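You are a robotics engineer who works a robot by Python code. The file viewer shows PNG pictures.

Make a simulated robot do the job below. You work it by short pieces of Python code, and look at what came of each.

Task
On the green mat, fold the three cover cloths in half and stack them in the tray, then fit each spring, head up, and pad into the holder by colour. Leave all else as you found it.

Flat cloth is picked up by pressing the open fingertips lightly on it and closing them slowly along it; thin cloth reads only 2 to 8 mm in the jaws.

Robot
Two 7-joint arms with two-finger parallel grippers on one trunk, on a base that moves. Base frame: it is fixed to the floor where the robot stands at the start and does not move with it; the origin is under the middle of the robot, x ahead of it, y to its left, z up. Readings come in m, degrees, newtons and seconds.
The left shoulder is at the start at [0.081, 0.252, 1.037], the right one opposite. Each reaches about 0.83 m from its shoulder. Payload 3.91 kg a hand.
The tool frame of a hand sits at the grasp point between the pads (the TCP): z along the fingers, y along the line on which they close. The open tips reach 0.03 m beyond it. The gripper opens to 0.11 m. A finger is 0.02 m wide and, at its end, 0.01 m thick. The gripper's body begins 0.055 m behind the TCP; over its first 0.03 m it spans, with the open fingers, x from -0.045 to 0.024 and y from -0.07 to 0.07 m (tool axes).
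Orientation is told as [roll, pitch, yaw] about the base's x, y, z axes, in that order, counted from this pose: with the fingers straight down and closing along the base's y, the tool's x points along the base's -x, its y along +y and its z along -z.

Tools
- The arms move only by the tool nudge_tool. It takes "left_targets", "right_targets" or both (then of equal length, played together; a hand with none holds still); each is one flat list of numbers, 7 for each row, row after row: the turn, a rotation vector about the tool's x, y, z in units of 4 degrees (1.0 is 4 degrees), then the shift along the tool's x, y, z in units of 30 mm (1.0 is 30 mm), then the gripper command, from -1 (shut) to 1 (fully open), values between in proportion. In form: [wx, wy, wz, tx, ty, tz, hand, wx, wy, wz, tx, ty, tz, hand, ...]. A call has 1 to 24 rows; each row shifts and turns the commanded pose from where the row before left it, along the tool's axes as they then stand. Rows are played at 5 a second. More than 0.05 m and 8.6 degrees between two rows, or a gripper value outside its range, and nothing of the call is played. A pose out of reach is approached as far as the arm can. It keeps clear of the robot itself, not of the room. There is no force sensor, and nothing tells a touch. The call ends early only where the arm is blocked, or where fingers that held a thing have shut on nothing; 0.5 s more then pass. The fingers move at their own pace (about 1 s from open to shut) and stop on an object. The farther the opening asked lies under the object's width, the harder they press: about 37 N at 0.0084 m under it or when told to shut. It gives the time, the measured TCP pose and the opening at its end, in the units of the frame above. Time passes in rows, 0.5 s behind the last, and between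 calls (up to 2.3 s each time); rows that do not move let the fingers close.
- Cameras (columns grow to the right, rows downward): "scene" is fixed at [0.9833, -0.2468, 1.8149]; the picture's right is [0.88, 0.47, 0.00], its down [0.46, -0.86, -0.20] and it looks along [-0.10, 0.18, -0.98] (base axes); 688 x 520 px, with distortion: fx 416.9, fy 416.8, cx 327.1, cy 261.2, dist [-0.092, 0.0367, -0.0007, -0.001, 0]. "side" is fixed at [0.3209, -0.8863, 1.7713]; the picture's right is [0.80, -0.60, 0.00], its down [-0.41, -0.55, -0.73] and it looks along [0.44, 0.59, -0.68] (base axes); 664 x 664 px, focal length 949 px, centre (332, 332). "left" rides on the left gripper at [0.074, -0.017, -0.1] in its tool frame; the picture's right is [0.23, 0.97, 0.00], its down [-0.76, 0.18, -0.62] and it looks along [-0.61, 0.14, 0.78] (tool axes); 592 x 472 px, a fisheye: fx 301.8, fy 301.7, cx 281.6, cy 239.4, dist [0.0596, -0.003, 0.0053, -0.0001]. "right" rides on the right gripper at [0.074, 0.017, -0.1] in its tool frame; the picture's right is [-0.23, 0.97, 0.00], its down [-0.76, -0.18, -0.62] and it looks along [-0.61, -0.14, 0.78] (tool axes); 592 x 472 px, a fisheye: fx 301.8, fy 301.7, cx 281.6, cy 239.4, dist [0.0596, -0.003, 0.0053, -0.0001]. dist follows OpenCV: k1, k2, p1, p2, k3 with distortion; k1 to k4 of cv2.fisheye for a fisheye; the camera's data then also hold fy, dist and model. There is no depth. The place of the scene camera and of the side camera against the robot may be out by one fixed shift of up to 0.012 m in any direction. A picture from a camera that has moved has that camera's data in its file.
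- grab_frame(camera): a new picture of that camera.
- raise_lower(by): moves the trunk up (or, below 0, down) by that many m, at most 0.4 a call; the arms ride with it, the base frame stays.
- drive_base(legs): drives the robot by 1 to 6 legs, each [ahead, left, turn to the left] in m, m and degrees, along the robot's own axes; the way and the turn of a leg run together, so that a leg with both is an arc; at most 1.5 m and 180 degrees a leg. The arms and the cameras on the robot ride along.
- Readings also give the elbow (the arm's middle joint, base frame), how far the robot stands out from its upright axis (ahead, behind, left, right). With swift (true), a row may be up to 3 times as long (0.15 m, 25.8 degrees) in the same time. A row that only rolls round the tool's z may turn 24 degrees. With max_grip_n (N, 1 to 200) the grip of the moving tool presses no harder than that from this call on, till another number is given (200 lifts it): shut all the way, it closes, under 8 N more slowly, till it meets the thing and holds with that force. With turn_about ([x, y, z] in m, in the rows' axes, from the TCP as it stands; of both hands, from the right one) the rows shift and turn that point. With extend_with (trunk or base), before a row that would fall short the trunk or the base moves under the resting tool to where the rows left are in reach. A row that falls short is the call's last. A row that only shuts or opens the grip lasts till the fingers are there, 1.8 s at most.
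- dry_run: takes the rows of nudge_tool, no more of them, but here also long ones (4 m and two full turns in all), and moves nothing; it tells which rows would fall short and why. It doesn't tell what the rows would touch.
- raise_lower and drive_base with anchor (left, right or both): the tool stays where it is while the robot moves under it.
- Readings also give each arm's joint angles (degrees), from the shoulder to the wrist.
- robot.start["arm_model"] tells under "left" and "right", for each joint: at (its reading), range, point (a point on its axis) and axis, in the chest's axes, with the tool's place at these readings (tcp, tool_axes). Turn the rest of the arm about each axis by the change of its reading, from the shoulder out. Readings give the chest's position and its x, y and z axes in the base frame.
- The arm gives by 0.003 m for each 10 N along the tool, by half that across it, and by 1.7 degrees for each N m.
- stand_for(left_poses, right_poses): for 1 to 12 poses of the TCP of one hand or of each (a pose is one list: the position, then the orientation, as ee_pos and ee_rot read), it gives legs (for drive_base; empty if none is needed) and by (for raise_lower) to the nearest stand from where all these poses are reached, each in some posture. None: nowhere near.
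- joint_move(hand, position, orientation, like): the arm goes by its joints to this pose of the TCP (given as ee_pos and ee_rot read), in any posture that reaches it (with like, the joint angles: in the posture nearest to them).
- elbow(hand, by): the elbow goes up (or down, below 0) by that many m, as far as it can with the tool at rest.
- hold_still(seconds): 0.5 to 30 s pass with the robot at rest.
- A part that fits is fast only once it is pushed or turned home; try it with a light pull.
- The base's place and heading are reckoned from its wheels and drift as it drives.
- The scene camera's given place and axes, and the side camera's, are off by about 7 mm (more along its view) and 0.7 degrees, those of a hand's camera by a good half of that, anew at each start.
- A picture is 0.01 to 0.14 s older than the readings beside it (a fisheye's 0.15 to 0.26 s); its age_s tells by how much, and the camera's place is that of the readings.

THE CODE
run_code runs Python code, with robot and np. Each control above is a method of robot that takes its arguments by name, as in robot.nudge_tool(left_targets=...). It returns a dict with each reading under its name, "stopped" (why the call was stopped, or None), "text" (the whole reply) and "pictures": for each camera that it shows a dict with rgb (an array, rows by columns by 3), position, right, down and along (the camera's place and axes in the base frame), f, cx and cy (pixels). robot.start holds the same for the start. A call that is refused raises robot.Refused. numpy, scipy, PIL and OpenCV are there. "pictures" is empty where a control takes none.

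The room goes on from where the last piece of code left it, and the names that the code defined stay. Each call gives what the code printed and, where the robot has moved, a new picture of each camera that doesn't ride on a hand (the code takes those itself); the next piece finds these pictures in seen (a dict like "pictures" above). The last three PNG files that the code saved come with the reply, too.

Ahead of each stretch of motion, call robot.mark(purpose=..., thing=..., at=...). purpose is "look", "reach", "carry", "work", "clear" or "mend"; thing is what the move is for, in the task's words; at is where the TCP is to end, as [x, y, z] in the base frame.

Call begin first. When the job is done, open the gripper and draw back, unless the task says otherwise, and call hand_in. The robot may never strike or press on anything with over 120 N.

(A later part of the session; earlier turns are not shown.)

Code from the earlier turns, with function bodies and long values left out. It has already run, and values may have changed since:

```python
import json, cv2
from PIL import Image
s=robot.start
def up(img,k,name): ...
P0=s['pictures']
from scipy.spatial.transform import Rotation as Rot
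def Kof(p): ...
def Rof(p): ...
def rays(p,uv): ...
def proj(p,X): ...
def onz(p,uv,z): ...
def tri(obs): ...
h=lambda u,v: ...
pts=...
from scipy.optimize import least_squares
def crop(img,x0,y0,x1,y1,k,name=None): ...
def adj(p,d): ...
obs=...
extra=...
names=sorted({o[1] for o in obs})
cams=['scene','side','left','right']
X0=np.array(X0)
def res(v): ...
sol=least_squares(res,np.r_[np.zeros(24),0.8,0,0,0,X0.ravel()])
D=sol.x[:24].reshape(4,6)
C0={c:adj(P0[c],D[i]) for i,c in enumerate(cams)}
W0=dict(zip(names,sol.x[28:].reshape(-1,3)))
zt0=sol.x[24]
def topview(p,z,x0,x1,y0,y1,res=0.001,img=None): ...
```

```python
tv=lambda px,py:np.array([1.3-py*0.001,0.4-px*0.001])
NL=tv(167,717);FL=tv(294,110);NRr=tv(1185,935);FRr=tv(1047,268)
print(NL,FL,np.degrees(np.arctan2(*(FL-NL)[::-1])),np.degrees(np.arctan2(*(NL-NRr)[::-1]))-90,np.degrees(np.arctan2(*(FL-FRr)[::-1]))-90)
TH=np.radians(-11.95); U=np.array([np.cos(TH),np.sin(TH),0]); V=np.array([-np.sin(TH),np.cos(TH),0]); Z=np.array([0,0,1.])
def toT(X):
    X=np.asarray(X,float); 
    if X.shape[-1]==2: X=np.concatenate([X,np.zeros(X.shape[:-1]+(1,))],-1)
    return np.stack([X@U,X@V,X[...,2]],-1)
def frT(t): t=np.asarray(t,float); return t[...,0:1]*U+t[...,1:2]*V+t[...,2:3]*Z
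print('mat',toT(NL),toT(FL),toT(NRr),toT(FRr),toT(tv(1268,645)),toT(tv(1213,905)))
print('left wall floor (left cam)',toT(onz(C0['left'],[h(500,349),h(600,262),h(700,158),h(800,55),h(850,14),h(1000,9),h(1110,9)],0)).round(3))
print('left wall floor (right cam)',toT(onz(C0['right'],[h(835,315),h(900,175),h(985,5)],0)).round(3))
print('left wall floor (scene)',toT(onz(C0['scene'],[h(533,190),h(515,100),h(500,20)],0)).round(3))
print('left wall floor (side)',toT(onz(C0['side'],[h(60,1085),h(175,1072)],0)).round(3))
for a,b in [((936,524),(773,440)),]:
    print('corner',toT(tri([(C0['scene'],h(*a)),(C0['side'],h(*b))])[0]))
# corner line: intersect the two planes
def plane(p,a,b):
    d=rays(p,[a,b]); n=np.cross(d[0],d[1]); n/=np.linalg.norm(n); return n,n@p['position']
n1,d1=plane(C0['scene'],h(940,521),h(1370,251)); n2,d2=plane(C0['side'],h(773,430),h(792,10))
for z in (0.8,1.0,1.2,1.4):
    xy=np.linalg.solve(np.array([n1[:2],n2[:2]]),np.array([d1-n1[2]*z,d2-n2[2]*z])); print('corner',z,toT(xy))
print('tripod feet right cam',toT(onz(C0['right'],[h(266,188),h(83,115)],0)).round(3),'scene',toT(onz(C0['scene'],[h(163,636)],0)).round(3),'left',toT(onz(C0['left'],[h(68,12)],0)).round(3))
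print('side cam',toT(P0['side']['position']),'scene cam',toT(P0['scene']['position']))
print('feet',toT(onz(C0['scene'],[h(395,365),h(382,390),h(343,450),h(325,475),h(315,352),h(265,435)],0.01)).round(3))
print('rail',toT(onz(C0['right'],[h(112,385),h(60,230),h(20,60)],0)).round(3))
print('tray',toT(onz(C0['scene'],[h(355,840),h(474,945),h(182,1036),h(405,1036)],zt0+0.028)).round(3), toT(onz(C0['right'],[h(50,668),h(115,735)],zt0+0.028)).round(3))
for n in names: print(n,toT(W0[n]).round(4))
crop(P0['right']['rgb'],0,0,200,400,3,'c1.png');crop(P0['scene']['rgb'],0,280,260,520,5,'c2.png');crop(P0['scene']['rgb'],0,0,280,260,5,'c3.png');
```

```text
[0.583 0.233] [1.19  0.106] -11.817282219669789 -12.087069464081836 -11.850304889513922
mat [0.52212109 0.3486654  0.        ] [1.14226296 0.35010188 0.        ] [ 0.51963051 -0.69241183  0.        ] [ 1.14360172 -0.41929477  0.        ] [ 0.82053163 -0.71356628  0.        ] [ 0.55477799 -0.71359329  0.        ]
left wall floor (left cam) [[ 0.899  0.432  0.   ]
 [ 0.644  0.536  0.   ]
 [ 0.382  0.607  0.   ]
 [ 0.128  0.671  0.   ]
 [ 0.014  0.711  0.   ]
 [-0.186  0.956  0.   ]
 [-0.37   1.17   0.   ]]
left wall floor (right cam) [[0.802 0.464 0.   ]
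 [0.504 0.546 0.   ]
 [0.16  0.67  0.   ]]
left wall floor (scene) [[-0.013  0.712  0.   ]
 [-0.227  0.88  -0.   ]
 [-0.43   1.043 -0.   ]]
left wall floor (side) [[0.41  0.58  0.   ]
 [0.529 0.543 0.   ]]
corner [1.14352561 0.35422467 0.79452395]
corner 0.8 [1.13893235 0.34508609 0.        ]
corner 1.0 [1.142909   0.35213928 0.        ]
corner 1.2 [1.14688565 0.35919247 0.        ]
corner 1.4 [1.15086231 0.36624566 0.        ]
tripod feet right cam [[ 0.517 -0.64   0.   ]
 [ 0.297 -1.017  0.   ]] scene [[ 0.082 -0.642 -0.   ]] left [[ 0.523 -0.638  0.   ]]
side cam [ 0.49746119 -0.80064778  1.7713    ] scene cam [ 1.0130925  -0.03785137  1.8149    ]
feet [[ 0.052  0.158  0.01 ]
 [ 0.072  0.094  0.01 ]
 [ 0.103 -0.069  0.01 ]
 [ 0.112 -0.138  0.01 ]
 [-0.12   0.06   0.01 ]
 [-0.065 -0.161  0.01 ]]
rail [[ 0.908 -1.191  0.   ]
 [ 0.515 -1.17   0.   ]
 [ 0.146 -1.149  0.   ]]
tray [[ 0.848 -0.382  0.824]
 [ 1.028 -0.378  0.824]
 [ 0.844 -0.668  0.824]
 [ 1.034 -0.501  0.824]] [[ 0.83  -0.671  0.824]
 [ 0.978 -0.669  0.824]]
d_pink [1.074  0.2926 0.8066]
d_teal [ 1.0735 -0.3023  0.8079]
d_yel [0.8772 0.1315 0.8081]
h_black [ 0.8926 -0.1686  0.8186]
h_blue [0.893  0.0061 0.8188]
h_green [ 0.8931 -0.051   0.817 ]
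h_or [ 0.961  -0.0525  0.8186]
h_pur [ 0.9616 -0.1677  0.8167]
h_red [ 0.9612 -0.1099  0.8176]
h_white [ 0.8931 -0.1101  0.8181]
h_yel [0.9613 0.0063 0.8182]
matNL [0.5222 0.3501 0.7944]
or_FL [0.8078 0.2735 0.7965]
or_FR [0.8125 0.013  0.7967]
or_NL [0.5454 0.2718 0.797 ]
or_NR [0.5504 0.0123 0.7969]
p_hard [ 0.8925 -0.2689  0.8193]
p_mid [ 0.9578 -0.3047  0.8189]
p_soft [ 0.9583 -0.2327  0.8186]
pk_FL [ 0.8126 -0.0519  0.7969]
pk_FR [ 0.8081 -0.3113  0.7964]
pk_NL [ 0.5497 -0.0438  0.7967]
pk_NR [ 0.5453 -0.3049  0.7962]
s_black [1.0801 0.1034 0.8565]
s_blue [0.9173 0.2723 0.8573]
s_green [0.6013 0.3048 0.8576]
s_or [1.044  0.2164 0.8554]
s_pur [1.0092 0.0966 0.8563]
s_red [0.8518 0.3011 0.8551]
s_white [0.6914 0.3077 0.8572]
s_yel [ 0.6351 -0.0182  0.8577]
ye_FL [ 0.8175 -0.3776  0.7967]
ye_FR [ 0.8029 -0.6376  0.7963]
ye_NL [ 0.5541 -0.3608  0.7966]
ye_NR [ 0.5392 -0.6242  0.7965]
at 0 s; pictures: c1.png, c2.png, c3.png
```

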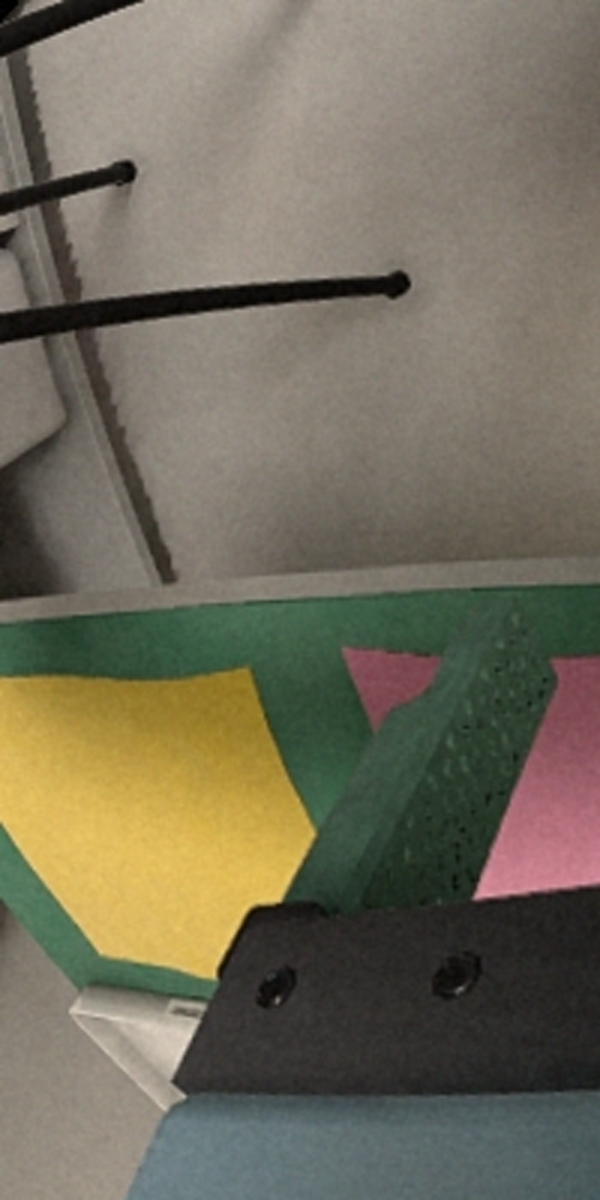

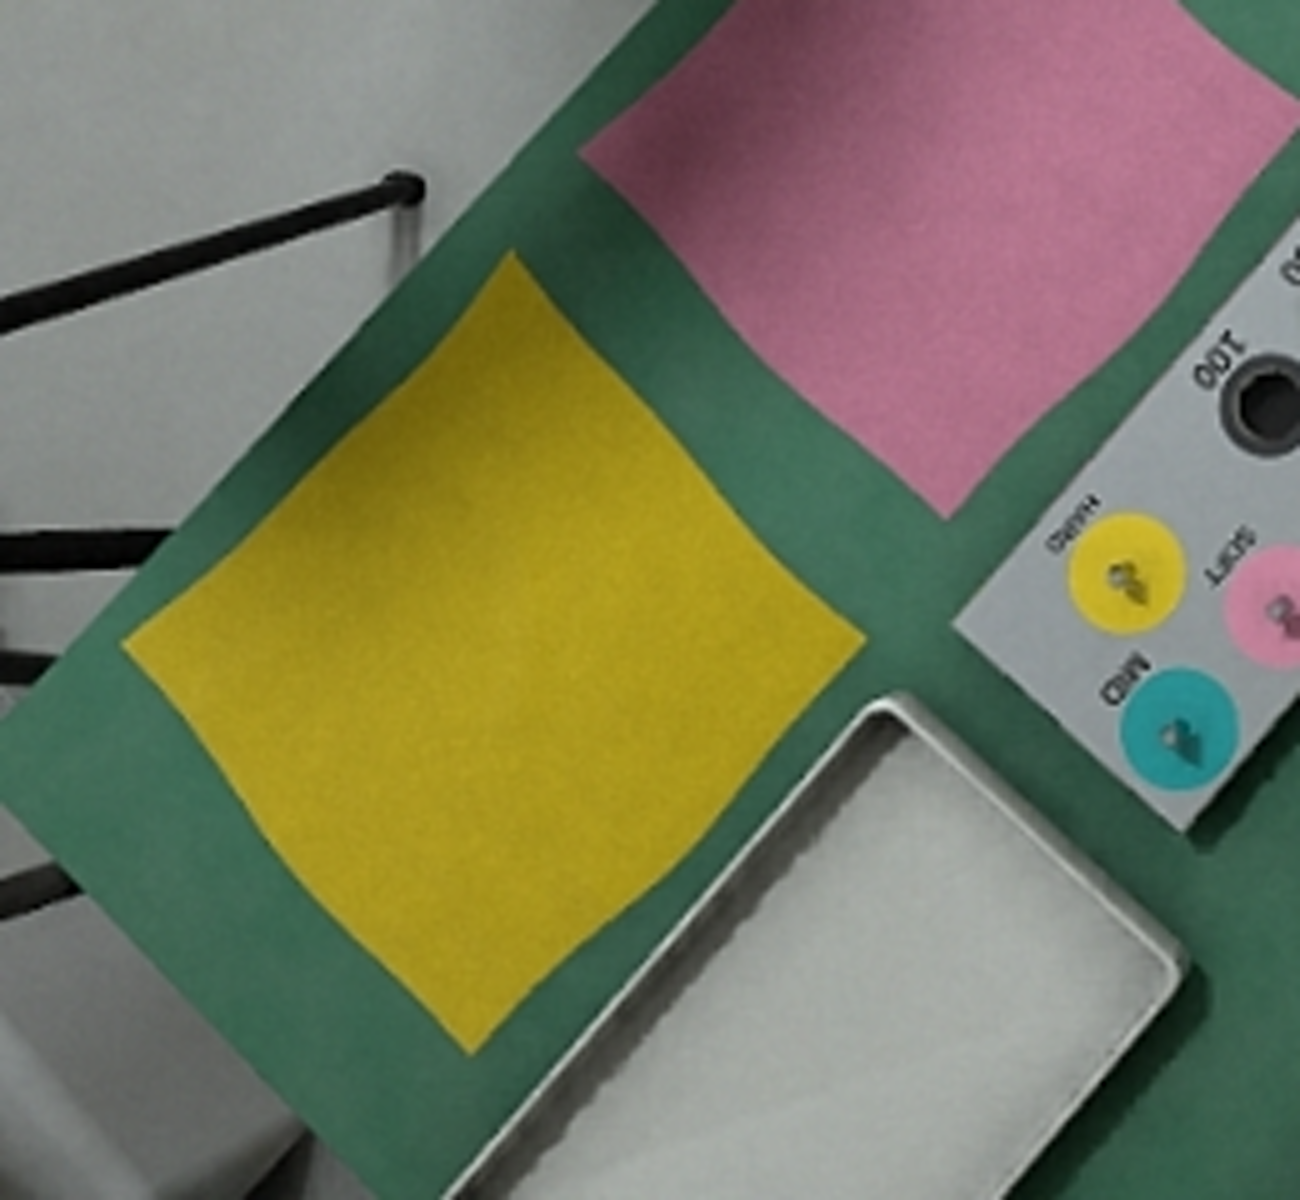

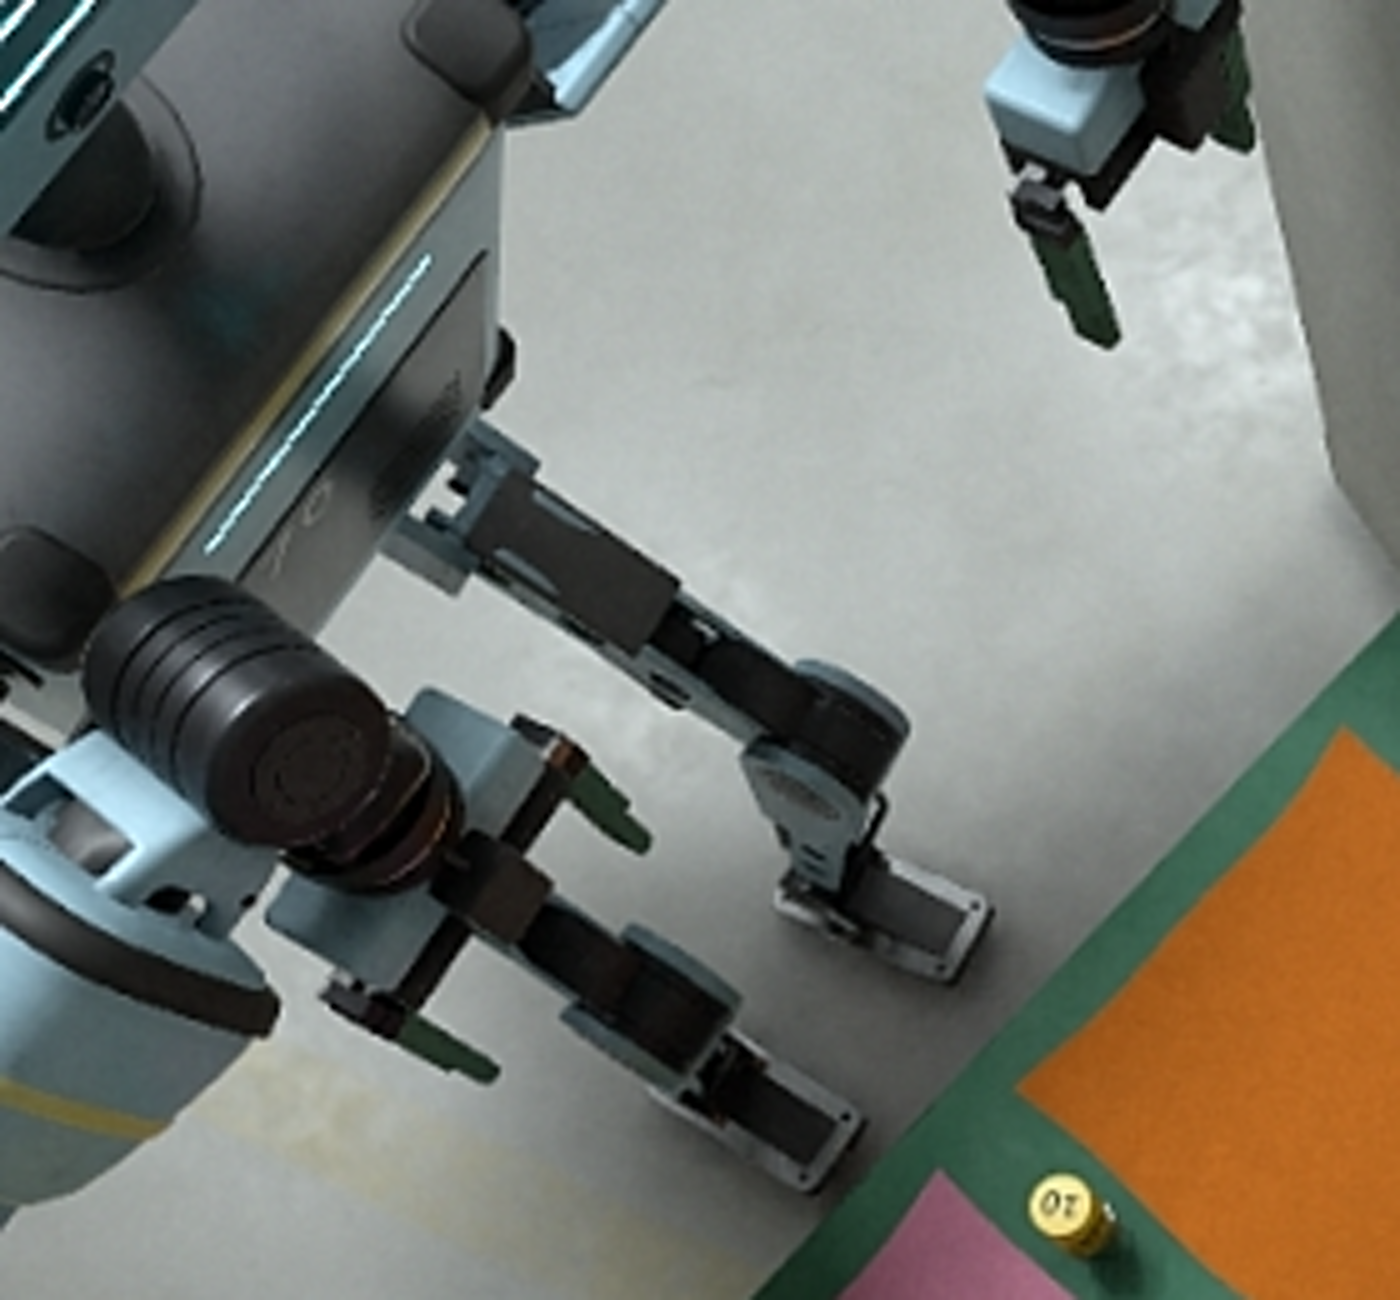

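```python
from scipy.spatial.transform import Slerp
R0=np.diag([-1.,1,-1])
def rpy2R(r): return Rot.from_euler('xyz',r,degrees=True).as_matrix()@R0
def R2rpy(R): return Rot.from_matrix(R@R0.T).as_euler('xyz',degrees=True)
def Rz(a): return Rot.from_euler('z',a,degrees=True).as_matrix()
def Rax(ax,a): return Rot.from_rotvec(np.asarray(ax,float)/np.linalg.norm(ax)*np.radians(a)).as_matrix()
AM=s['arm_model']
def fk(side,q):
    m=AM[side]; R=np.eye(3); t=np.zeros(3); P=[]
    for i in range(7):
        a=np.array(m['axis'][i]); c=np.array(m['point'][i]); P.append(R@c+t)
        Ri=Rax(a,q[i]-m['at'][i]); t=t+R@(c-Ri@c); R=R@Ri
    return R@np.array(m['tcp'])+t, R@np.array(m['tool_axes']).T, np.array(P)
def chest(r): return np.array(r['chest position']), np.array(r['chest axes']).T
cp,cR=chest(s)
for sd in('left','right'):
    p,R,P=fk(sd,s[sd+'_joint angles']); print(cp+cR@p,R2rpy(cR@R).round(1),(cp+P@cR.T).round(3))
def rows_from(p,R,poses):
    out=[]
    for (p2,R2,g) in poses:
        w=Rot.from_matrix(R.T@R2).as_rotvec(degrees=True)/4; t=R.T@(np.asarray(p2)-p)/0.03
        out+=[*map(float,w),*map(float,t),float(np.clip(g/0.055-1,-1,1))]; p=np.asarray(p2,float);R=R2
    return out
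last=s
def meas(sd,r=None):
    r=r or last; return np.array(r[sd+'_ee_pos']),rpy2R(r[sd+'_ee_rot'])
pL,RL=meas('left');pR,RR=meas('right')
r=robot.dry_run(left_targets=rows_from(pL,RL,[([0.5,0.11,0.83],rpy2R([0,0,90]),0.05)]),right_targets=rows_from(pR,RR,[([0.5,-0.11,0.83],rpy2R([0,0,-90]),0.05)]))
print(r)
def tp(u,v,z,yaw): return [*map(float,frT([u,v,z])),0,0,yaw+np.degrees(TH)]
print(robot.stand_for(left_poses=[tp(0.68,0.255,0.825,90),tp(0.68,0.255,1.05,90)],right_poses=[tp(0.68,0.035,0.825,-90),tp(0.68,0.035,1.05,-90)]))
print(robot.stand_for(left_poses=[tp(0.68,-0.39,0.825,90),tp(1.0,-0.42,0.95,90)],right_poses=[tp(0.68,-0.61,0.825,-90),tp(1.0,-0.64,0.95,-90)]))
# tripod legs
def legplane(p,a,b): return plane(p,a,b)
cen=frT([0.299,-0.766,0])
for nm,p,a,b in[('scene A',C0['scene'],h(163,636),h(0,685)),('right B',C0['right'],h(266,188),h(0,218)),('right C',C0['right'],h(83,115),h(0,135))]:
    n,d=plane(p,a,b); print(nm,'apex z',(d-n[:2]@cen[:2])/n[2])
```

```text
[0.47222545 0.25265955 1.03204175] [-0.1 -0.4 -0.3] [[0.081 0.182 1.037]
 [0.081 0.252 1.037]
 [0.135 0.329 1.07 ]
 [0.284 0.489 1.155]
 [0.359 0.425 1.185]
 [0.471 0.253 1.222]
 [0.471 0.253 1.167]]
[ 0.39703673 -0.16187433  0.9959906 ] [0.  0.5 0.1] [[ 0.081 -0.182  1.037]
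 [ 0.081 -0.252  1.037]
 [ 0.148 -0.32   1.064]
 [ 0.324 -0.458  1.139]
 [ 0.366 -0.367  1.162]
 [ 0.399 -0.162  1.186]
 [ 0.398 -0.162  1.131]]
{'stopped': None, 'text': 'every row is in reach', 'every row is in reach': '', 'pictures': {}}
{'stopped': None, 'text': 'legs: [[0.225, 0.0, 0.0]]\nby: 0.0', 'legs': [[0.225, 0.0, 0.0]], 'by': 0.0, 'pictures': {}}
{'stopped': None, 'text': 'legs: [[0.375, -0.375, 0.0], [0.0, 0.0, -30.0]]\nby: 0.1', 'legs': [[0.375, -0.375, 0.0], [0.0, 0.0, -30.0]], 'by': 0.1, 'pictures': {}}
scene A apex z 1.0085738454110191
right B apex z 1.0258259217397263
right C apex z 0.8289640680689806
at 0 s; pictures: scene, side
```

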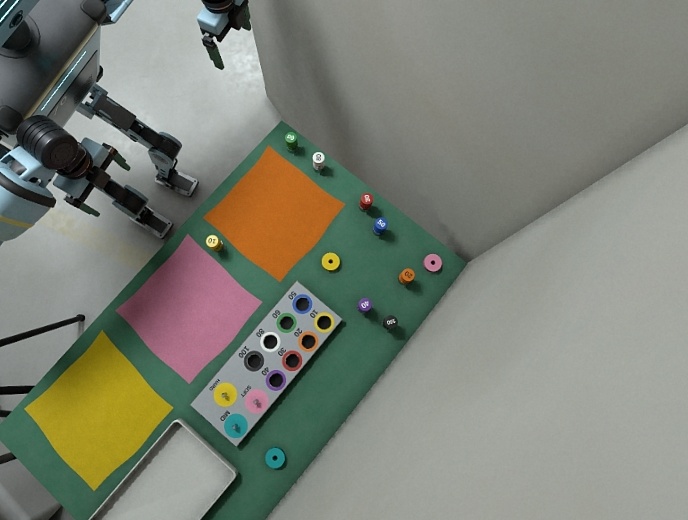

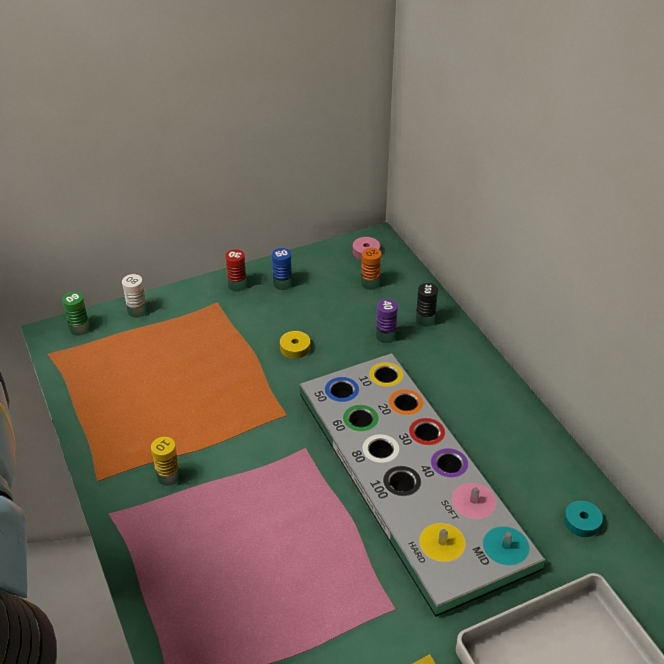

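```python
def TR(yaw,tilt=0,side=0):
    # tool rotation in table frame; tilt>0: fingers point ahead (+u); side>0: fingers point left (+v)
    return Rax([1,0,0],side)@Rax([0,1,0],-tilt)@Rz(yaw)@R0
RT=Rz(np.degrees(TH))
def rel(stand,t,Rt):
    u0,v0,hd=stand; Q=Rz(-hd); return Q@(np.array(t,float)-[u0,v0,0]),Q@Rt
def dry(stand,L=None,R=None):
    kw={}
    if L: kw['left_targets']=rows_from(pL,RL,[(*rel(stand,t,Rt),0.04) for t,Rt in L])
    if R: kw['right_targets']=rows_from(pR,RR,[(*rel(stand,t,Rt),0.04) for t,Rt in R])
    return robot.dry_run(**kw)['text']
for sp in (0.22,0.2,0.18,0.16,0.12,0.06):
    print(sp,dry((0,0,0),[([0.5,0.2,0.9],TR(90)),([0.5,sp/2,0.83],TR(90))],[([0.5,-0.2,0.9],TR(-90)),([0.5,-sp/2,0.83],TR(-90))]))
def clothpath(vc,tl=25):
    L=[];R=[]
    for u,v,z,t in[(0.68,vc,0.95,0),(0.68,vc,0.825,0),(0.68,vc,1.04,0),(0.85,(vc-0.53)/2,1.04,5),(1.0,-0.53,1.0,10),(1.0,-0.53,0.95,10),(0.89,-0.53,0.83,tl)]:
        L.append(([u,v+0.11,z],TR(90,t)));R.append(([u,v-0.11,z],TR(-90,t)))
    return L,R
for st in[(0.36,-0.27,-10),(0.36,-0.27,-20),(0.33,-0.3,-20),(0.3,-0.3,-25),(0.3,-0.35,-25)]:
    for vc in(-0.5,-0.18,0.145):
        print(st,vc,dry(st,*clothpath(vc)))
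```

```text
0.22 every row is in reach
0.2 every row is in reach
0.18 every row is in reach
0.16 every row is in reach
0.12 every row is in reach
0.06 left hand would fall short: row 2 (row 2: the arm would meet the other arm; short by 0.026 m and 0.0 degrees; another posture of the arm reaches the last pose; with extend_with the robot looks for a place from which the rows are in reach)
right hand would fall short: row 2 (row 2: the arm would meet the other arm; short by 0.023 m and 0.0 degrees; another posture of the arm reaches the last pose; with extend_with the robot looks for a place from which the rows are in reach)
(0.36, -0.27, -10) -0.5 left hand would fall short: row 5 (row 5: the arm would meet the robot's body; short by 0.018 m and 1.0 degrees; another posture of the arm reaches the last pose; with extend_with the robot looks for a place from which the rows are in reach)
(0.36, -0.27, -10) -0.18 left hand would fall short: row 1, 2, 3, 5 (row 1: joint 4 at its end (1 is at the shoulder); short by 0.032 m and 15.0 degrees; another posture of the arm reaches the last pose; with extend_with the robot looks for a place from which the rows are in reach)
(0.36, -0.27, -10) 0.145 left hand would fall short: row 5, 6, 7 (row 5: joint 2 at its end (1 is at the shoulder); short by 0.23 m and 3.0 degrees; another posture of the arm reaches the last pose; with extend_with the robot looks for a place from which the rows are in reach)
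right hand would fall short: row 1, 2, 3, 4 (row 1: the arm would meet the robot's body; short by 0.221 m and 33.0 degrees; another posture of the arm reaches the last pose; with extend_with the robot looks for a place from which the rows are in reach)
(0.36, -0.27, -20) -0.5 every row is in reach
(0.36, -0.27, -20) -0.18 left hand would fall short: row 1, 2, 3 (row 1: joint 4 at its end (1 is at the shoulder); short by 0.074 m and 31.0 degrees; another posture of the arm reaches the last pose; with extend_with the robot looks for a place from which the rows are in reach)
(0.36, -0.27, -20) 0.145 left hand would fall short: row 5, 6, 7 (row 5: joint 2 at its end (1 is at the shoulder); short by 0.134 m and 2.0 degrees; another posture of the arm reaches the last pose; with extend_with the robot looks for a place from which the rows are in reach)
right hand would fall short: row 1, 2, 3, 4 (row 1: the arm would meet the robot's body; short by 0.274 m and 32.0 degrees; another posture of the arm reaches the last pose; with extend_with the robot looks for a place from which the rows are in reach)
(0.33, -0.3, -20) -0.5 right hand would fall short: row 5, 6 (row 5: the arm is stretched; short by 0.033 m and 1.0 degrees; another posture of the arm reaches the last pose; with extend_with the robot looks for a place from which the rows are in reach)
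(0.33, -0.3, -20) -0.18 left hand would fall short: row 1, 2, 3 (row 1: joint 4 at its end (1 is at the shoulder); short by 0.053 m and 23.0 degrees; another posture of the arm reaches the last pose; with extend_with the robot looks for a place from which the rows are in reach)
right hand would fall short: row 5, 6 (row 5: the arm is stretched; short by 0.044 m and 1.0 degrees; another posture of the arm reaches the last pose; with extend_with the robot looks for a place from which the rows are in reach)
(0.33, -0.3, -20) 0.145 left hand would fall short: row 5, 6, 7 (row 5: joint 2 at its end (1 is at the shoulder); short by 0.115 m and 1.0 degrees; another posture of the arm reaches the last pose; with extend_with the robot looks for a place from which the rows are in reach)
right hand would fall short: row 1, 2, 3, 4, 5, 6 (row 1: the arm would meet the robot's body; short by 0.307 m and 34.0 degrees; another posture of the arm reaches the last pose; with extend_with the robot looks for a place from which the rows are in reach)
(0.3, -0.3, -25) -0.5 right hand would fall short: row 5, 6, 7 (row 5: the arm is stretched; short by 0.102 m and 3.0 degrees; another posture of the arm reaches the last pose; with extend_with the robot looks for a place from which the rows are in reach)
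(0.3, -0.3, -25) -0.18 left hand would fall short: row 1, 2, 3, 5, 6, 7 (row 1: joint 4 at its end (1 is at the shoulder); short by 0.046 m and 19.0 degrees; another posture of the arm reaches the last pose; with extend_with the robot looks for a place from which the rows are in reach)
right hand would fall short: row 1, 2, 3, 4, 5, 6, 7 (row 1: the arm would meet the robot's body; short by 0.027 m and 6.0 degrees; another posture of the arm reaches the last pose; with extend_with the robot looks for a place from which the rows are in reach)
(0.3, -0.3, -25) 0.145 left hand would fall short: row 5, 6, 7 (row 5: joint 2 at its end (1 is at the shoulder); short by 0.079 m and 1.0 degrees; another posture of the arm reaches the last pose; with extend_with the robot looks for a place from which the rows are in reach)
right hand would fall short: row 1, 2, 3, 4, 5, 6, 7 (row 1: the arm would meet the robot's body; short by 0.339 m and 34.0 degrees; another posture of the arm reaches the last pose; with extend_with the robot looks for a place from which the rows are in reach)
(0.3, -0.35, -25) -0.5 right hand would fall short: row 5, 6, 7 (row 5: the arm would meet the robot's body; short by 0.105 m and 3.0 degrees; another posture of the arm reaches the last pose; with extend_with the robot looks for a place from which the rows are in reach)
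(0.3, -0.35, -25) -0.18 left hand would fall short: row 1, 2, 3, 5, 6 (row 1: joint 4 at its end (1 is at the shoulder); short by 0.044 m and 16.0 degrees; another posture of the arm reaches the last pose; with extend_with the robot looks for a place from which the rows are in reach)
right hand would fall short: row 1, 2, 3, 4, 5, 6, 7 (row 1: the arm would meet the robot's body; short by 0.074 m and 12.0 degrees; another posture of the arm reaches the last pose; with extend_with the robot looks for a place from which the rows are in reach)
(0.3, -0.35, -25) 0.145 left hand would fall short: row 5, 6 (row 5: joint 2 at its end (1 is at the shoulder); short by 0.032 m and 0.0 degrees; another posture of the arm reaches the last pose; with extend_with the robot looks for a place from which the rows are in reach)
right hand would fall short: row 1, 2, 3, 4, 5, 6, 7 (row 1: the arm would meet the robot's body; short by 0.389 m and 36.0 degrees; another posture of the arm reaches the last pose; with extend_with the robot looks for a place from which the rows are in reach)
at 0 s; pictures: scene, side
```

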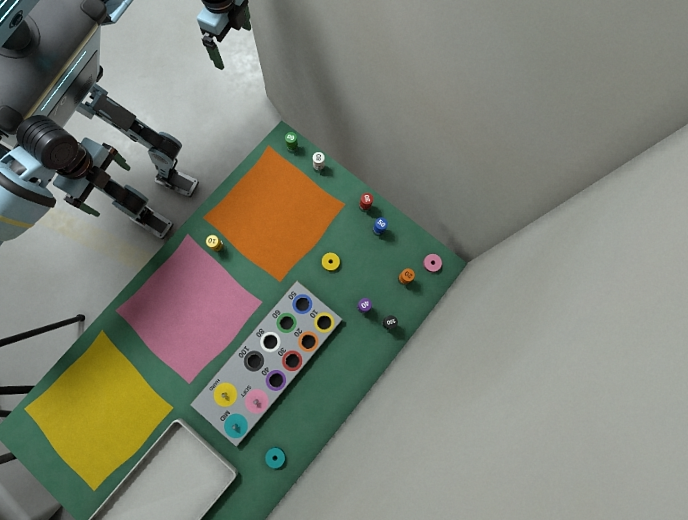

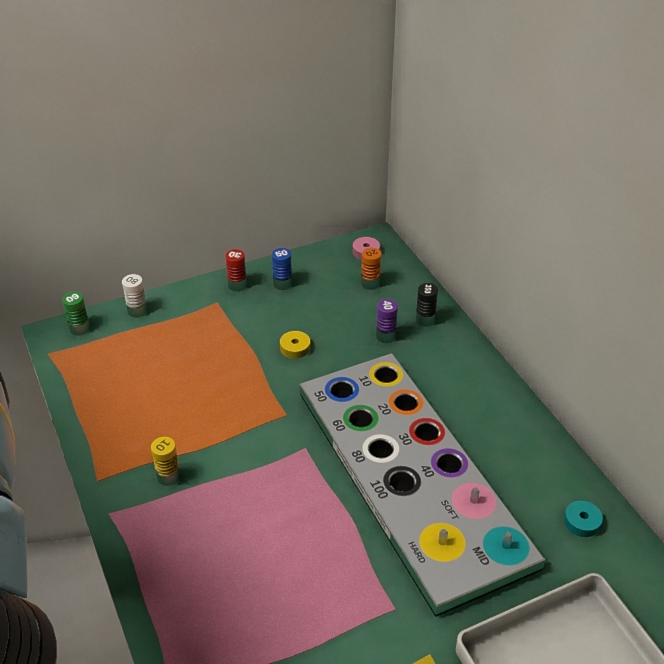

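```python
import time
def topT(p,z,u0,u1,v0,v1,res=0.001,img=None,T=None):
    us=np.arange(u1,u0,-res); vs=np.arange(v1,v0,-res)
    VV,UU=np.meshgrid(vs,us); G=frT(np.c_[UU.ravel(),VV.ravel(),np.full(UU.size,z)])
    if T is not None: G=T(G)
    uv=proj2(p,G).reshape(UU.shape+(2,)).astype(np.float32)
    return cv2.remap(p['rgb'] if img is None else img,uv[...,0],uv[...,1],cv2.INTER_CUBIC),us,vs
def proj2(p,G):
    G=np.asarray(G,float).reshape(-1,3)
    if p.get('model')=='fisheye': return proj(p,G)
    c=(G-p['position'])@Rof(p); x=c[:,0]/c[:,2];y=c[:,1]/c[:,2]
    if p.get('model')=='radial':
        k1,k2,p1,p2,k3=p['dist'];r2=x*x+y*y;f=1+k1*r2+k2*r2**2+k3*r2**3
        x,y=x*f+2*p1*x*y+p2*(r2+2*x*x),y*f+p1*(r2+2*y*y)+2*p2*x*y
    return np.c_[x*p['f']+p['cx'],y*p.get('fy',p['f'])+p['cy']]
im,us,vs=topT(C0['scene'],zt0+.001,0.5,0.84,-0.7,0.3)
imf=im.astype(float); m=(imf[...,0]-imf[...,1])>-15
CL={}
for nm,vc in(('orange',0.143),('pink',-0.178),('yellow',-0.5)):
    n,lab=cv2.connectedComponents(m.astype(np.uint8)); mm=lab==lab[np.argmin(abs(us-0.7)),np.argmin(abs(vs-vc))]
    row=mm[np.argmin(abs(us-0.682))]; vl,vr=vs[row].max(),vs[row].min(); out=[]
    for v in(vl-0.025,(vl+vr)/2,vr+0.025):
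        col=mm[:,np.argmin(abs(vs-v))]; out.append((round(v,4),us[col].min().round(4),us[col].max().round(4),((us[col].min()+us[col].max())/2).round(4)))
    CL[nm]=out; print(nm,vl.round(4),vr.round(4),[tuple(map(float,o)) for o in out])
def two(seq,hs=0.105):
    L=[([u,v+hs,z],TR(90,t)) for u,v,z,t in seq]; R=[([u,v-hs,z],TR(-90,t)) for u,v,z,t in seq]; return L,R
place=[(0.99,-0.53,0.99,22),(1.0,-0.53,0.94,25),(0.89,-0.53,0.845,35),(0.85,-0.53,0.92,25)]
pick=lambda v:[(0.68,v,0.9,0),(0.68,v,0.825,0),(0.68,v,0.96,0),(0.75,(2*v-0.53)/3,1.01,8)]
t0=time.time()
def short(t):
    import re
    return 'OK' if t.startswith('every') else ' | '.join(re.sub(r'; another.*|; with extend.*| \(1 is at the shoulder\)|hand would fall short','',l) for l in t.split('\n'))
for st in[(0.34,-0.33,-5),(0.34,-0.33,-12),(0.32,-0.35,-10),(0.36,-0.32,-12),(0.32,-0.35,-15),(0.3,-0.36,-8)]:
    seq=[(0.85,-0.35,1.02,0)]+place+pick(-0.5)+place+pick(-0.18)+place
    print(st,short(dry(st,*two(seq))),round(time.time()-t0,1))
for st in[(0.2,-0.10,15),(0.2,-0.07,12),(0.2,-0.1,20)]:
    print(st,short(dry(st,*two([(0.68,0.143,0.95,0),(0.68,0.143,0.825,0),(0.68,0.143,1.04,0)]))))
```

```text
orange 0.272 0.004 [(0.247, 0.547, 0.81, 0.6785), (0.138, 0.551, 0.82, 0.6855), (0.029, 0.547, 0.814, 0.6805)]
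pink -0.049 -0.318 [(-0.074, 0.55, 0.814, 0.682), (-0.1835, 0.549, 0.819, 0.684), (-0.293, 0.543, 0.809, 0.676)]
yellow -0.371 -0.639 [(-0.396, 0.555, 0.816, 0.6855), (-0.505, 0.55, 0.818, 0.684), (-0.614, 0.54, 0.804, 0.672)]
(0.34, -0.33, -5) left : row 14, 15, 16 (row 14: joint 4 at its end; short by 0.045 m and 3.0 degrees 0.7
(0.34, -0.33, -12) left : row 14, 15, 16 (row 14: joint 4 at its end; short by 0.12 m and 7.0 degrees | right : row 16 (row 16: the arm would meet the other arm; short by 0.049 m and 0.0 degrees 2.4
(0.32, -0.35, -10) left : row 14, 15, 16 (row 14: joint 4 at its end; short by 0.05 m and 3.0 degrees 3.0
(0.36, -0.32, -12) left : row 14, 15, 16, 17 (row 14: joint 4 at its end; short by 0.145 m and 9.0 degrees | right : row 14, 16, 17 (row 14: the arm would meet the other arm; short by 0.018 m and 1.0 degrees 4.8
(0.32, -0.35, -15) left : row 14, 15, 16 (row 14: joint 4 at its end; short by 0.118 m and 7.0 degrees | right : row 16 (row 16: the arm would meet the robot's body; short by 0.055 m and 0.0 degrees 6.4
(0.3, -0.36, -8) OK 6.8
(0.2, -0.1, 15) OK
(0.2, -0.07, 12) OK
(0.2, -0.1, 20) OK
at 0 s; pictures: scene, side
```

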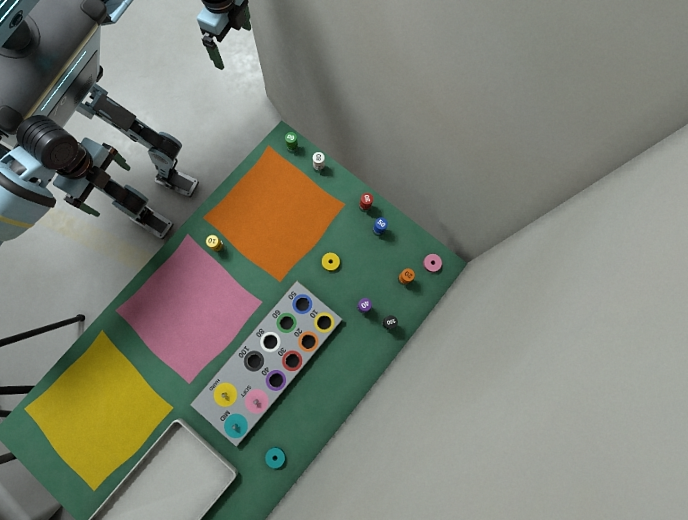

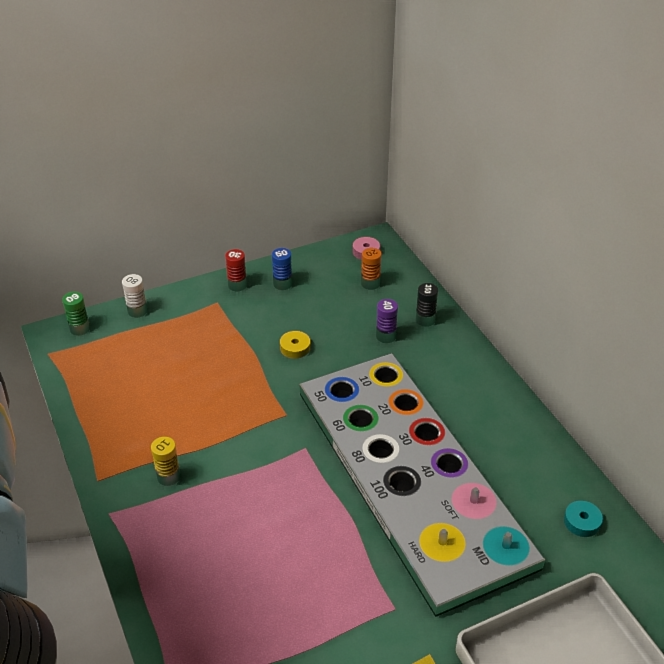

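```python
from scipy.interpolate import PchipInterpolator, CubicHermiteSpline
cmd={'left':[pL,RL,0.11],'right':[pR,RR,0.11]}
def sync(r):
    for sd in cmd: cmd[sd][0],cmd[sd][1]=meas(sd,r)
def spline(start,wps,ease=0.35):
    p0,Ra,g0=start; T=np.r_[0,np.cumsum([w[0] for w in wps])]
    Y=[np.r_[p0,0,0,0,g0]]
    for n,p,R,g in wps: Y.append(np.r_[p,Rot.from_matrix(R@Ra.T).as_rotvec(),g])
    Y=np.array(Y); d=PchipInterpolator(T,Y).derivative()(T)
    d[0]=ease*(Y[1]-Y[0])/(T[1]-T[0]); d[-1]=ease*(Y[-1]-Y[-2])/(T[-1]-T[-2])
    S=CubicHermiteSpline(T,Y,d)(np.arange(1,T[-1]+1)); G=np.interp(np.arange(1,T[-1]+1),T,Y[:,6])
    return [(y[:3],Rot.from_rotvec(y[3:6]).as_matrix()@Ra,g) for y,g in zip(S,G)]
def build(left=None,right=None,ease=0.35):
    kw={};ends={}
    for sd,w in(('left',left),('right',right)):
        if w is None: continue
        ps=spline(cmd[sd],w,ease); rows=rows_from(cmd[sd][0],cmd[sd][1],ps); A=np.array(rows).reshape(-1,7)
        mt=np.linalg.norm(A[:,3:6],axis=1).max()*0.03; mr=np.linalg.norm(A[:,:3],axis=1).max()*4
        assert mt<=0.05 and mr<=8.6 and len(A)<=24,(sd,mt,mr,len(A))
        kw[sd+'_targets']=rows; ends[sd]=list(ps[-1])
    return kw,ends
def report(r):
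    print('t',r['time'],'stopped',r['stopped'],'base',r['robot x, y, heading'],'chest',r['chest position'])
    for sd in cmd:
        p,R=meas(sd,r); print(' ',sd,'T',toT(p).round(4),'rot',r[sd+'_ee_rot'],'err mm',(toT(p-cmd[sd][0])*1000).round(1),'deg',round(np.degrees(Rot.from_matrix(R@cmd[sd][1].T).magnitude()),2),'w',r[sd+'_grip_width'],'elb',toT(r[sd+'_elbow']).round(3),'q',r[sd+'_joint angles'])
def go(left=None,right=None,ease=0.35,check=True,quiet=False,**opt):
    global last
    kw,ends=build(left,right,ease)
    if check:
        t=robot.dry_run(**kw)['text']
        if not t.startswith('every'): raise RuntimeError(t)
    r=robot.nudge_tool(**kw,**opt); last=r
    for sd in ends: cmd[sd]=ends[sd]
    if not quiet or r['stopped']: report(r)
    return r
def drive_to(u,v,hd):
    global last
    x,y,a=last['robot x, y, heading']; g=frT([u,v,0]); d=Rz(-a)@(g-[x,y,0]); dt=hd+np.degrees(TH)-a; t=np.radians(dt)
    if abs(t)>1e-4:
        Vm=np.array([[np.sin(t),-(1-np.cos(t))],[1-np.cos(t),np.sin(t)]])/t; d=np.linalg.solve(Vm,d[:2])
    print('leg',d[:2].round(3),round(dt,1))
    r=robot.drive_base(legs=[[float(d[0]),float(d[1]),float(dt)]]); last=r; sync(r); report(r); print('stand',toT(r['robot x, y, heading'][:2]).round(4),r['robot x, y, heading'][2]-np.degrees(TH)); return r
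def mark(pu,th,at): robot.mark(purpose=pu,thing=th,at=[round(float(a),4) for a in at])
def grab(c): return robot.grab_frame(camera=c)['pictures'][c]
def WP(n,t,Rt,g): return (n,frT(t),RT@Rt,g)
mark('reach','orange cover cloth',frT([0.679,0.247,0.89]))
r=drive_to(0.2,-0.10,15)
print(r['text'])
```

```text
leg [ 0.171 -0.143] 3.3
t 2.2 stopped None base [0.1738, -0.1359, 3.2] chest [0.2393, -0.1321, 1.048]
  left T [0.5884 0.2714 1.0323] rot [-0.1, -0.3, 3.0] err mm [0. 0. 0.] deg 0.0 w 0.11 elb [0.344 0.45  1.156] q [155.0, 50.4, -97.6, 106.4, -66.4, 100.0, -123.5]
  right T [ 0.6251 -0.1484  0.9965] rot [0.0, 0.5, 3.4] err mm [0. 0. 0.] deg 0.0 w 0.11 elb [ 0.631 -0.453  1.139] q [146.2, 43.2, -86.9, 122.3, -65.6, 96.6, -99.1]
stand [ 0.1982 -0.097   0.    ] 15.149999999999999
time: 2.2
left_ee_pos: [0.6318, 0.1437, 1.0323]
left_ee_rot: [-0.1, -0.3, 3.0]
left_grip_width: 0.11
left_joint angles: [155.0, 50.4, -97.6, 106.4, -66.4, 100.0, -123.5]
left_elbow: [0.4301, 0.369, 1.1561]
right_ee_pos: [0.5808, -0.2746, 0.9965]
right_ee_rot: [0.0, 0.5, 3.4]
right_grip_width: 0.11
right_joint angles: [146.2, 43.2, -86.9, 122.3, -65.6, 96.6, -99.1]
right_elbow: [0.5239, -0.574, 1.139]
trunk travel left (down, up): [-0.298, 0.216]
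robot x, y, heading: [0.1738, -0.1359, 3.2]
stands out: [0.52, 0.32, 0.56, 0.52]
chest position: [0.2393, -0.1321, 1.048]
chest axes: [[0.8302, 0.0481, -0.5553], [-0.0578, 0.9983, 0.0001], [0.5544, 0.032, 0.8316]]
at 2 s; pictures: scene, side
```

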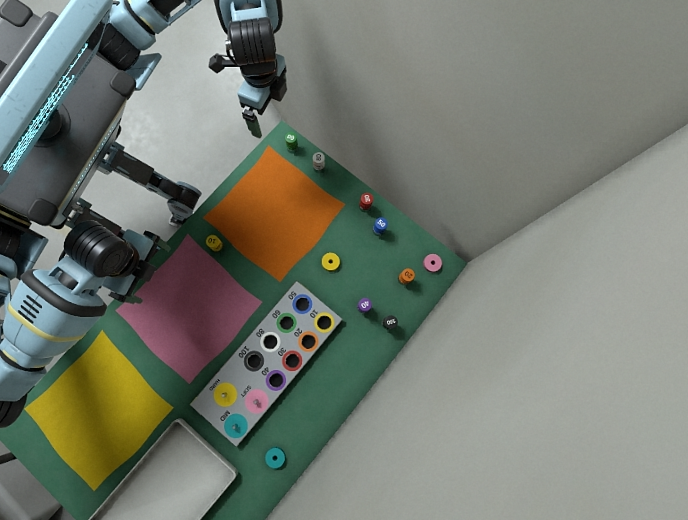

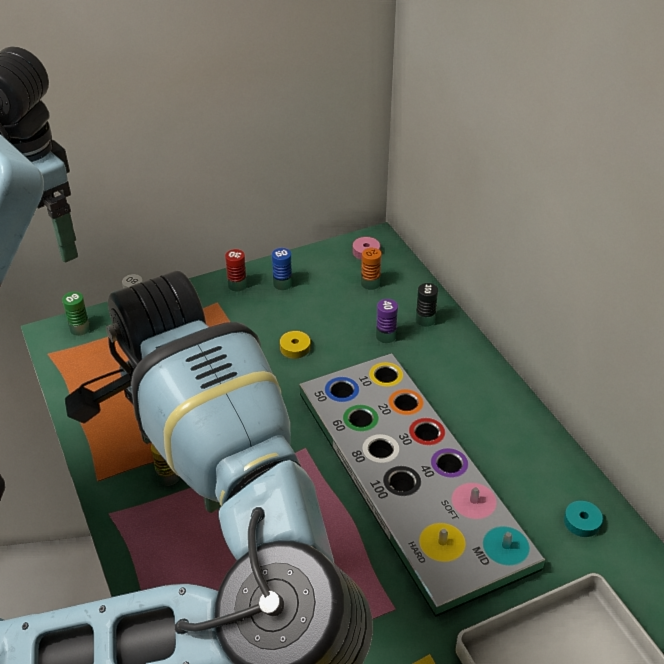

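```python
LOG=[]
def snap(tag,cams=('left','right')):
    out={}
    for c in cams:
        p=grab(c); p['tag']=tag; p['cam']=c; p['read']={k:v for k,v in last.items() if k not in('pictures','text')}; LOG.append(p); out[c]=p
    return out
A1=snap('S1a')
mark('reach','orange cover cloth',frT([0.679,0.247,0.90]))
go(left=[WP(14,[0.679,0.247,0.90],TR(90),0.05)],right=[WP(14,[0.681,0.032,0.90],TR(-90),0.05)])
A2=snap('S1b')
up(A2['left']['rgb'],2,'left.png'); up(A2['right']['rgb'],2,'right.png')
Image.fromarray(np.hstack([A1['left']['rgb'],A1['right']['rgb']])).save('c1.png')
```

```text
Traceback (most recent call last):
  File "code9", line 10, in <module>
    go(left=[WP(14,[0.679,0.247,0.90],TR(90),0.05)],right=[WP(14,[0.681,0.032,0.90],TR(-90),0.05)])
    ~~^^^^^^^^^^^^^^^^^^^^^^^^^^^^^^^^^^^^^^^^^^^^^^^^^^^^^^^^^^^^^^^^^^^^^^^^^^^^^^^^^^^^^^^^^^^^^
  File "code8", line 29, in go
    kw,ends=build(left,right,ease)
            ~~~~~^^^^^^^^^^^^^^^^^
  File "code8", line 20, in build
    assert mt<=0.05 and mr<=8.6 and len(A)<=24,(sd,mt,mr,len(A))
           ^^^^^^^^^^^^^^^^^^^^^^^^^^^^^^^^^^^
AssertionError: ('right', np.float64(0.019972002093771913), np.float64(9.920792609841145), 14)
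at 2 s; pictures: none, as the robot has not moved
```

```python
go(left=[WP(15,[0.679,0.247,0.90],TR(90),0.05)],right=[WP(15,[0.681,0.032,0.90],TR(-90),0.05)],ease=0.6)
A2=snap('S1b')
up(A2['left']['rgb'],2,'left.png'); up(A2['right']['rgb'],2,'right.png')
Image.fromarray(np.hstack([A1['left']['rgb'],A1['right']['rgb']])).save('c1.png')
```

```text
t 5.7 stopped None base [0.1741, -0.1361, 3.2] chest [0.2395, -0.1322, 1.0479]
  left T [0.6791 0.2476 0.8997] rot [0.3, 0.0, 78.0] err mm [ 0.1  0.6 -0.3] deg 0.3 w 0.05 elb [0.422 0.412 1.124] q [143.8, 37.7, -109.4, 94.7, -74.5, 82.4, -52.1]
  right T [0.6812 0.0321 0.8997] rot [0.1, -0.2, -102.0] err mm [ 0.2  0.1 -0.3] deg 0.23 w 0.05 elb [ 0.66  -0.271  1.137] q [142.6, 11.5, -104.5, 91.5, -71.5, 79.6, 1.3]
at 6 s; pictures: scene, side, left.png, right.png, c1.png
```

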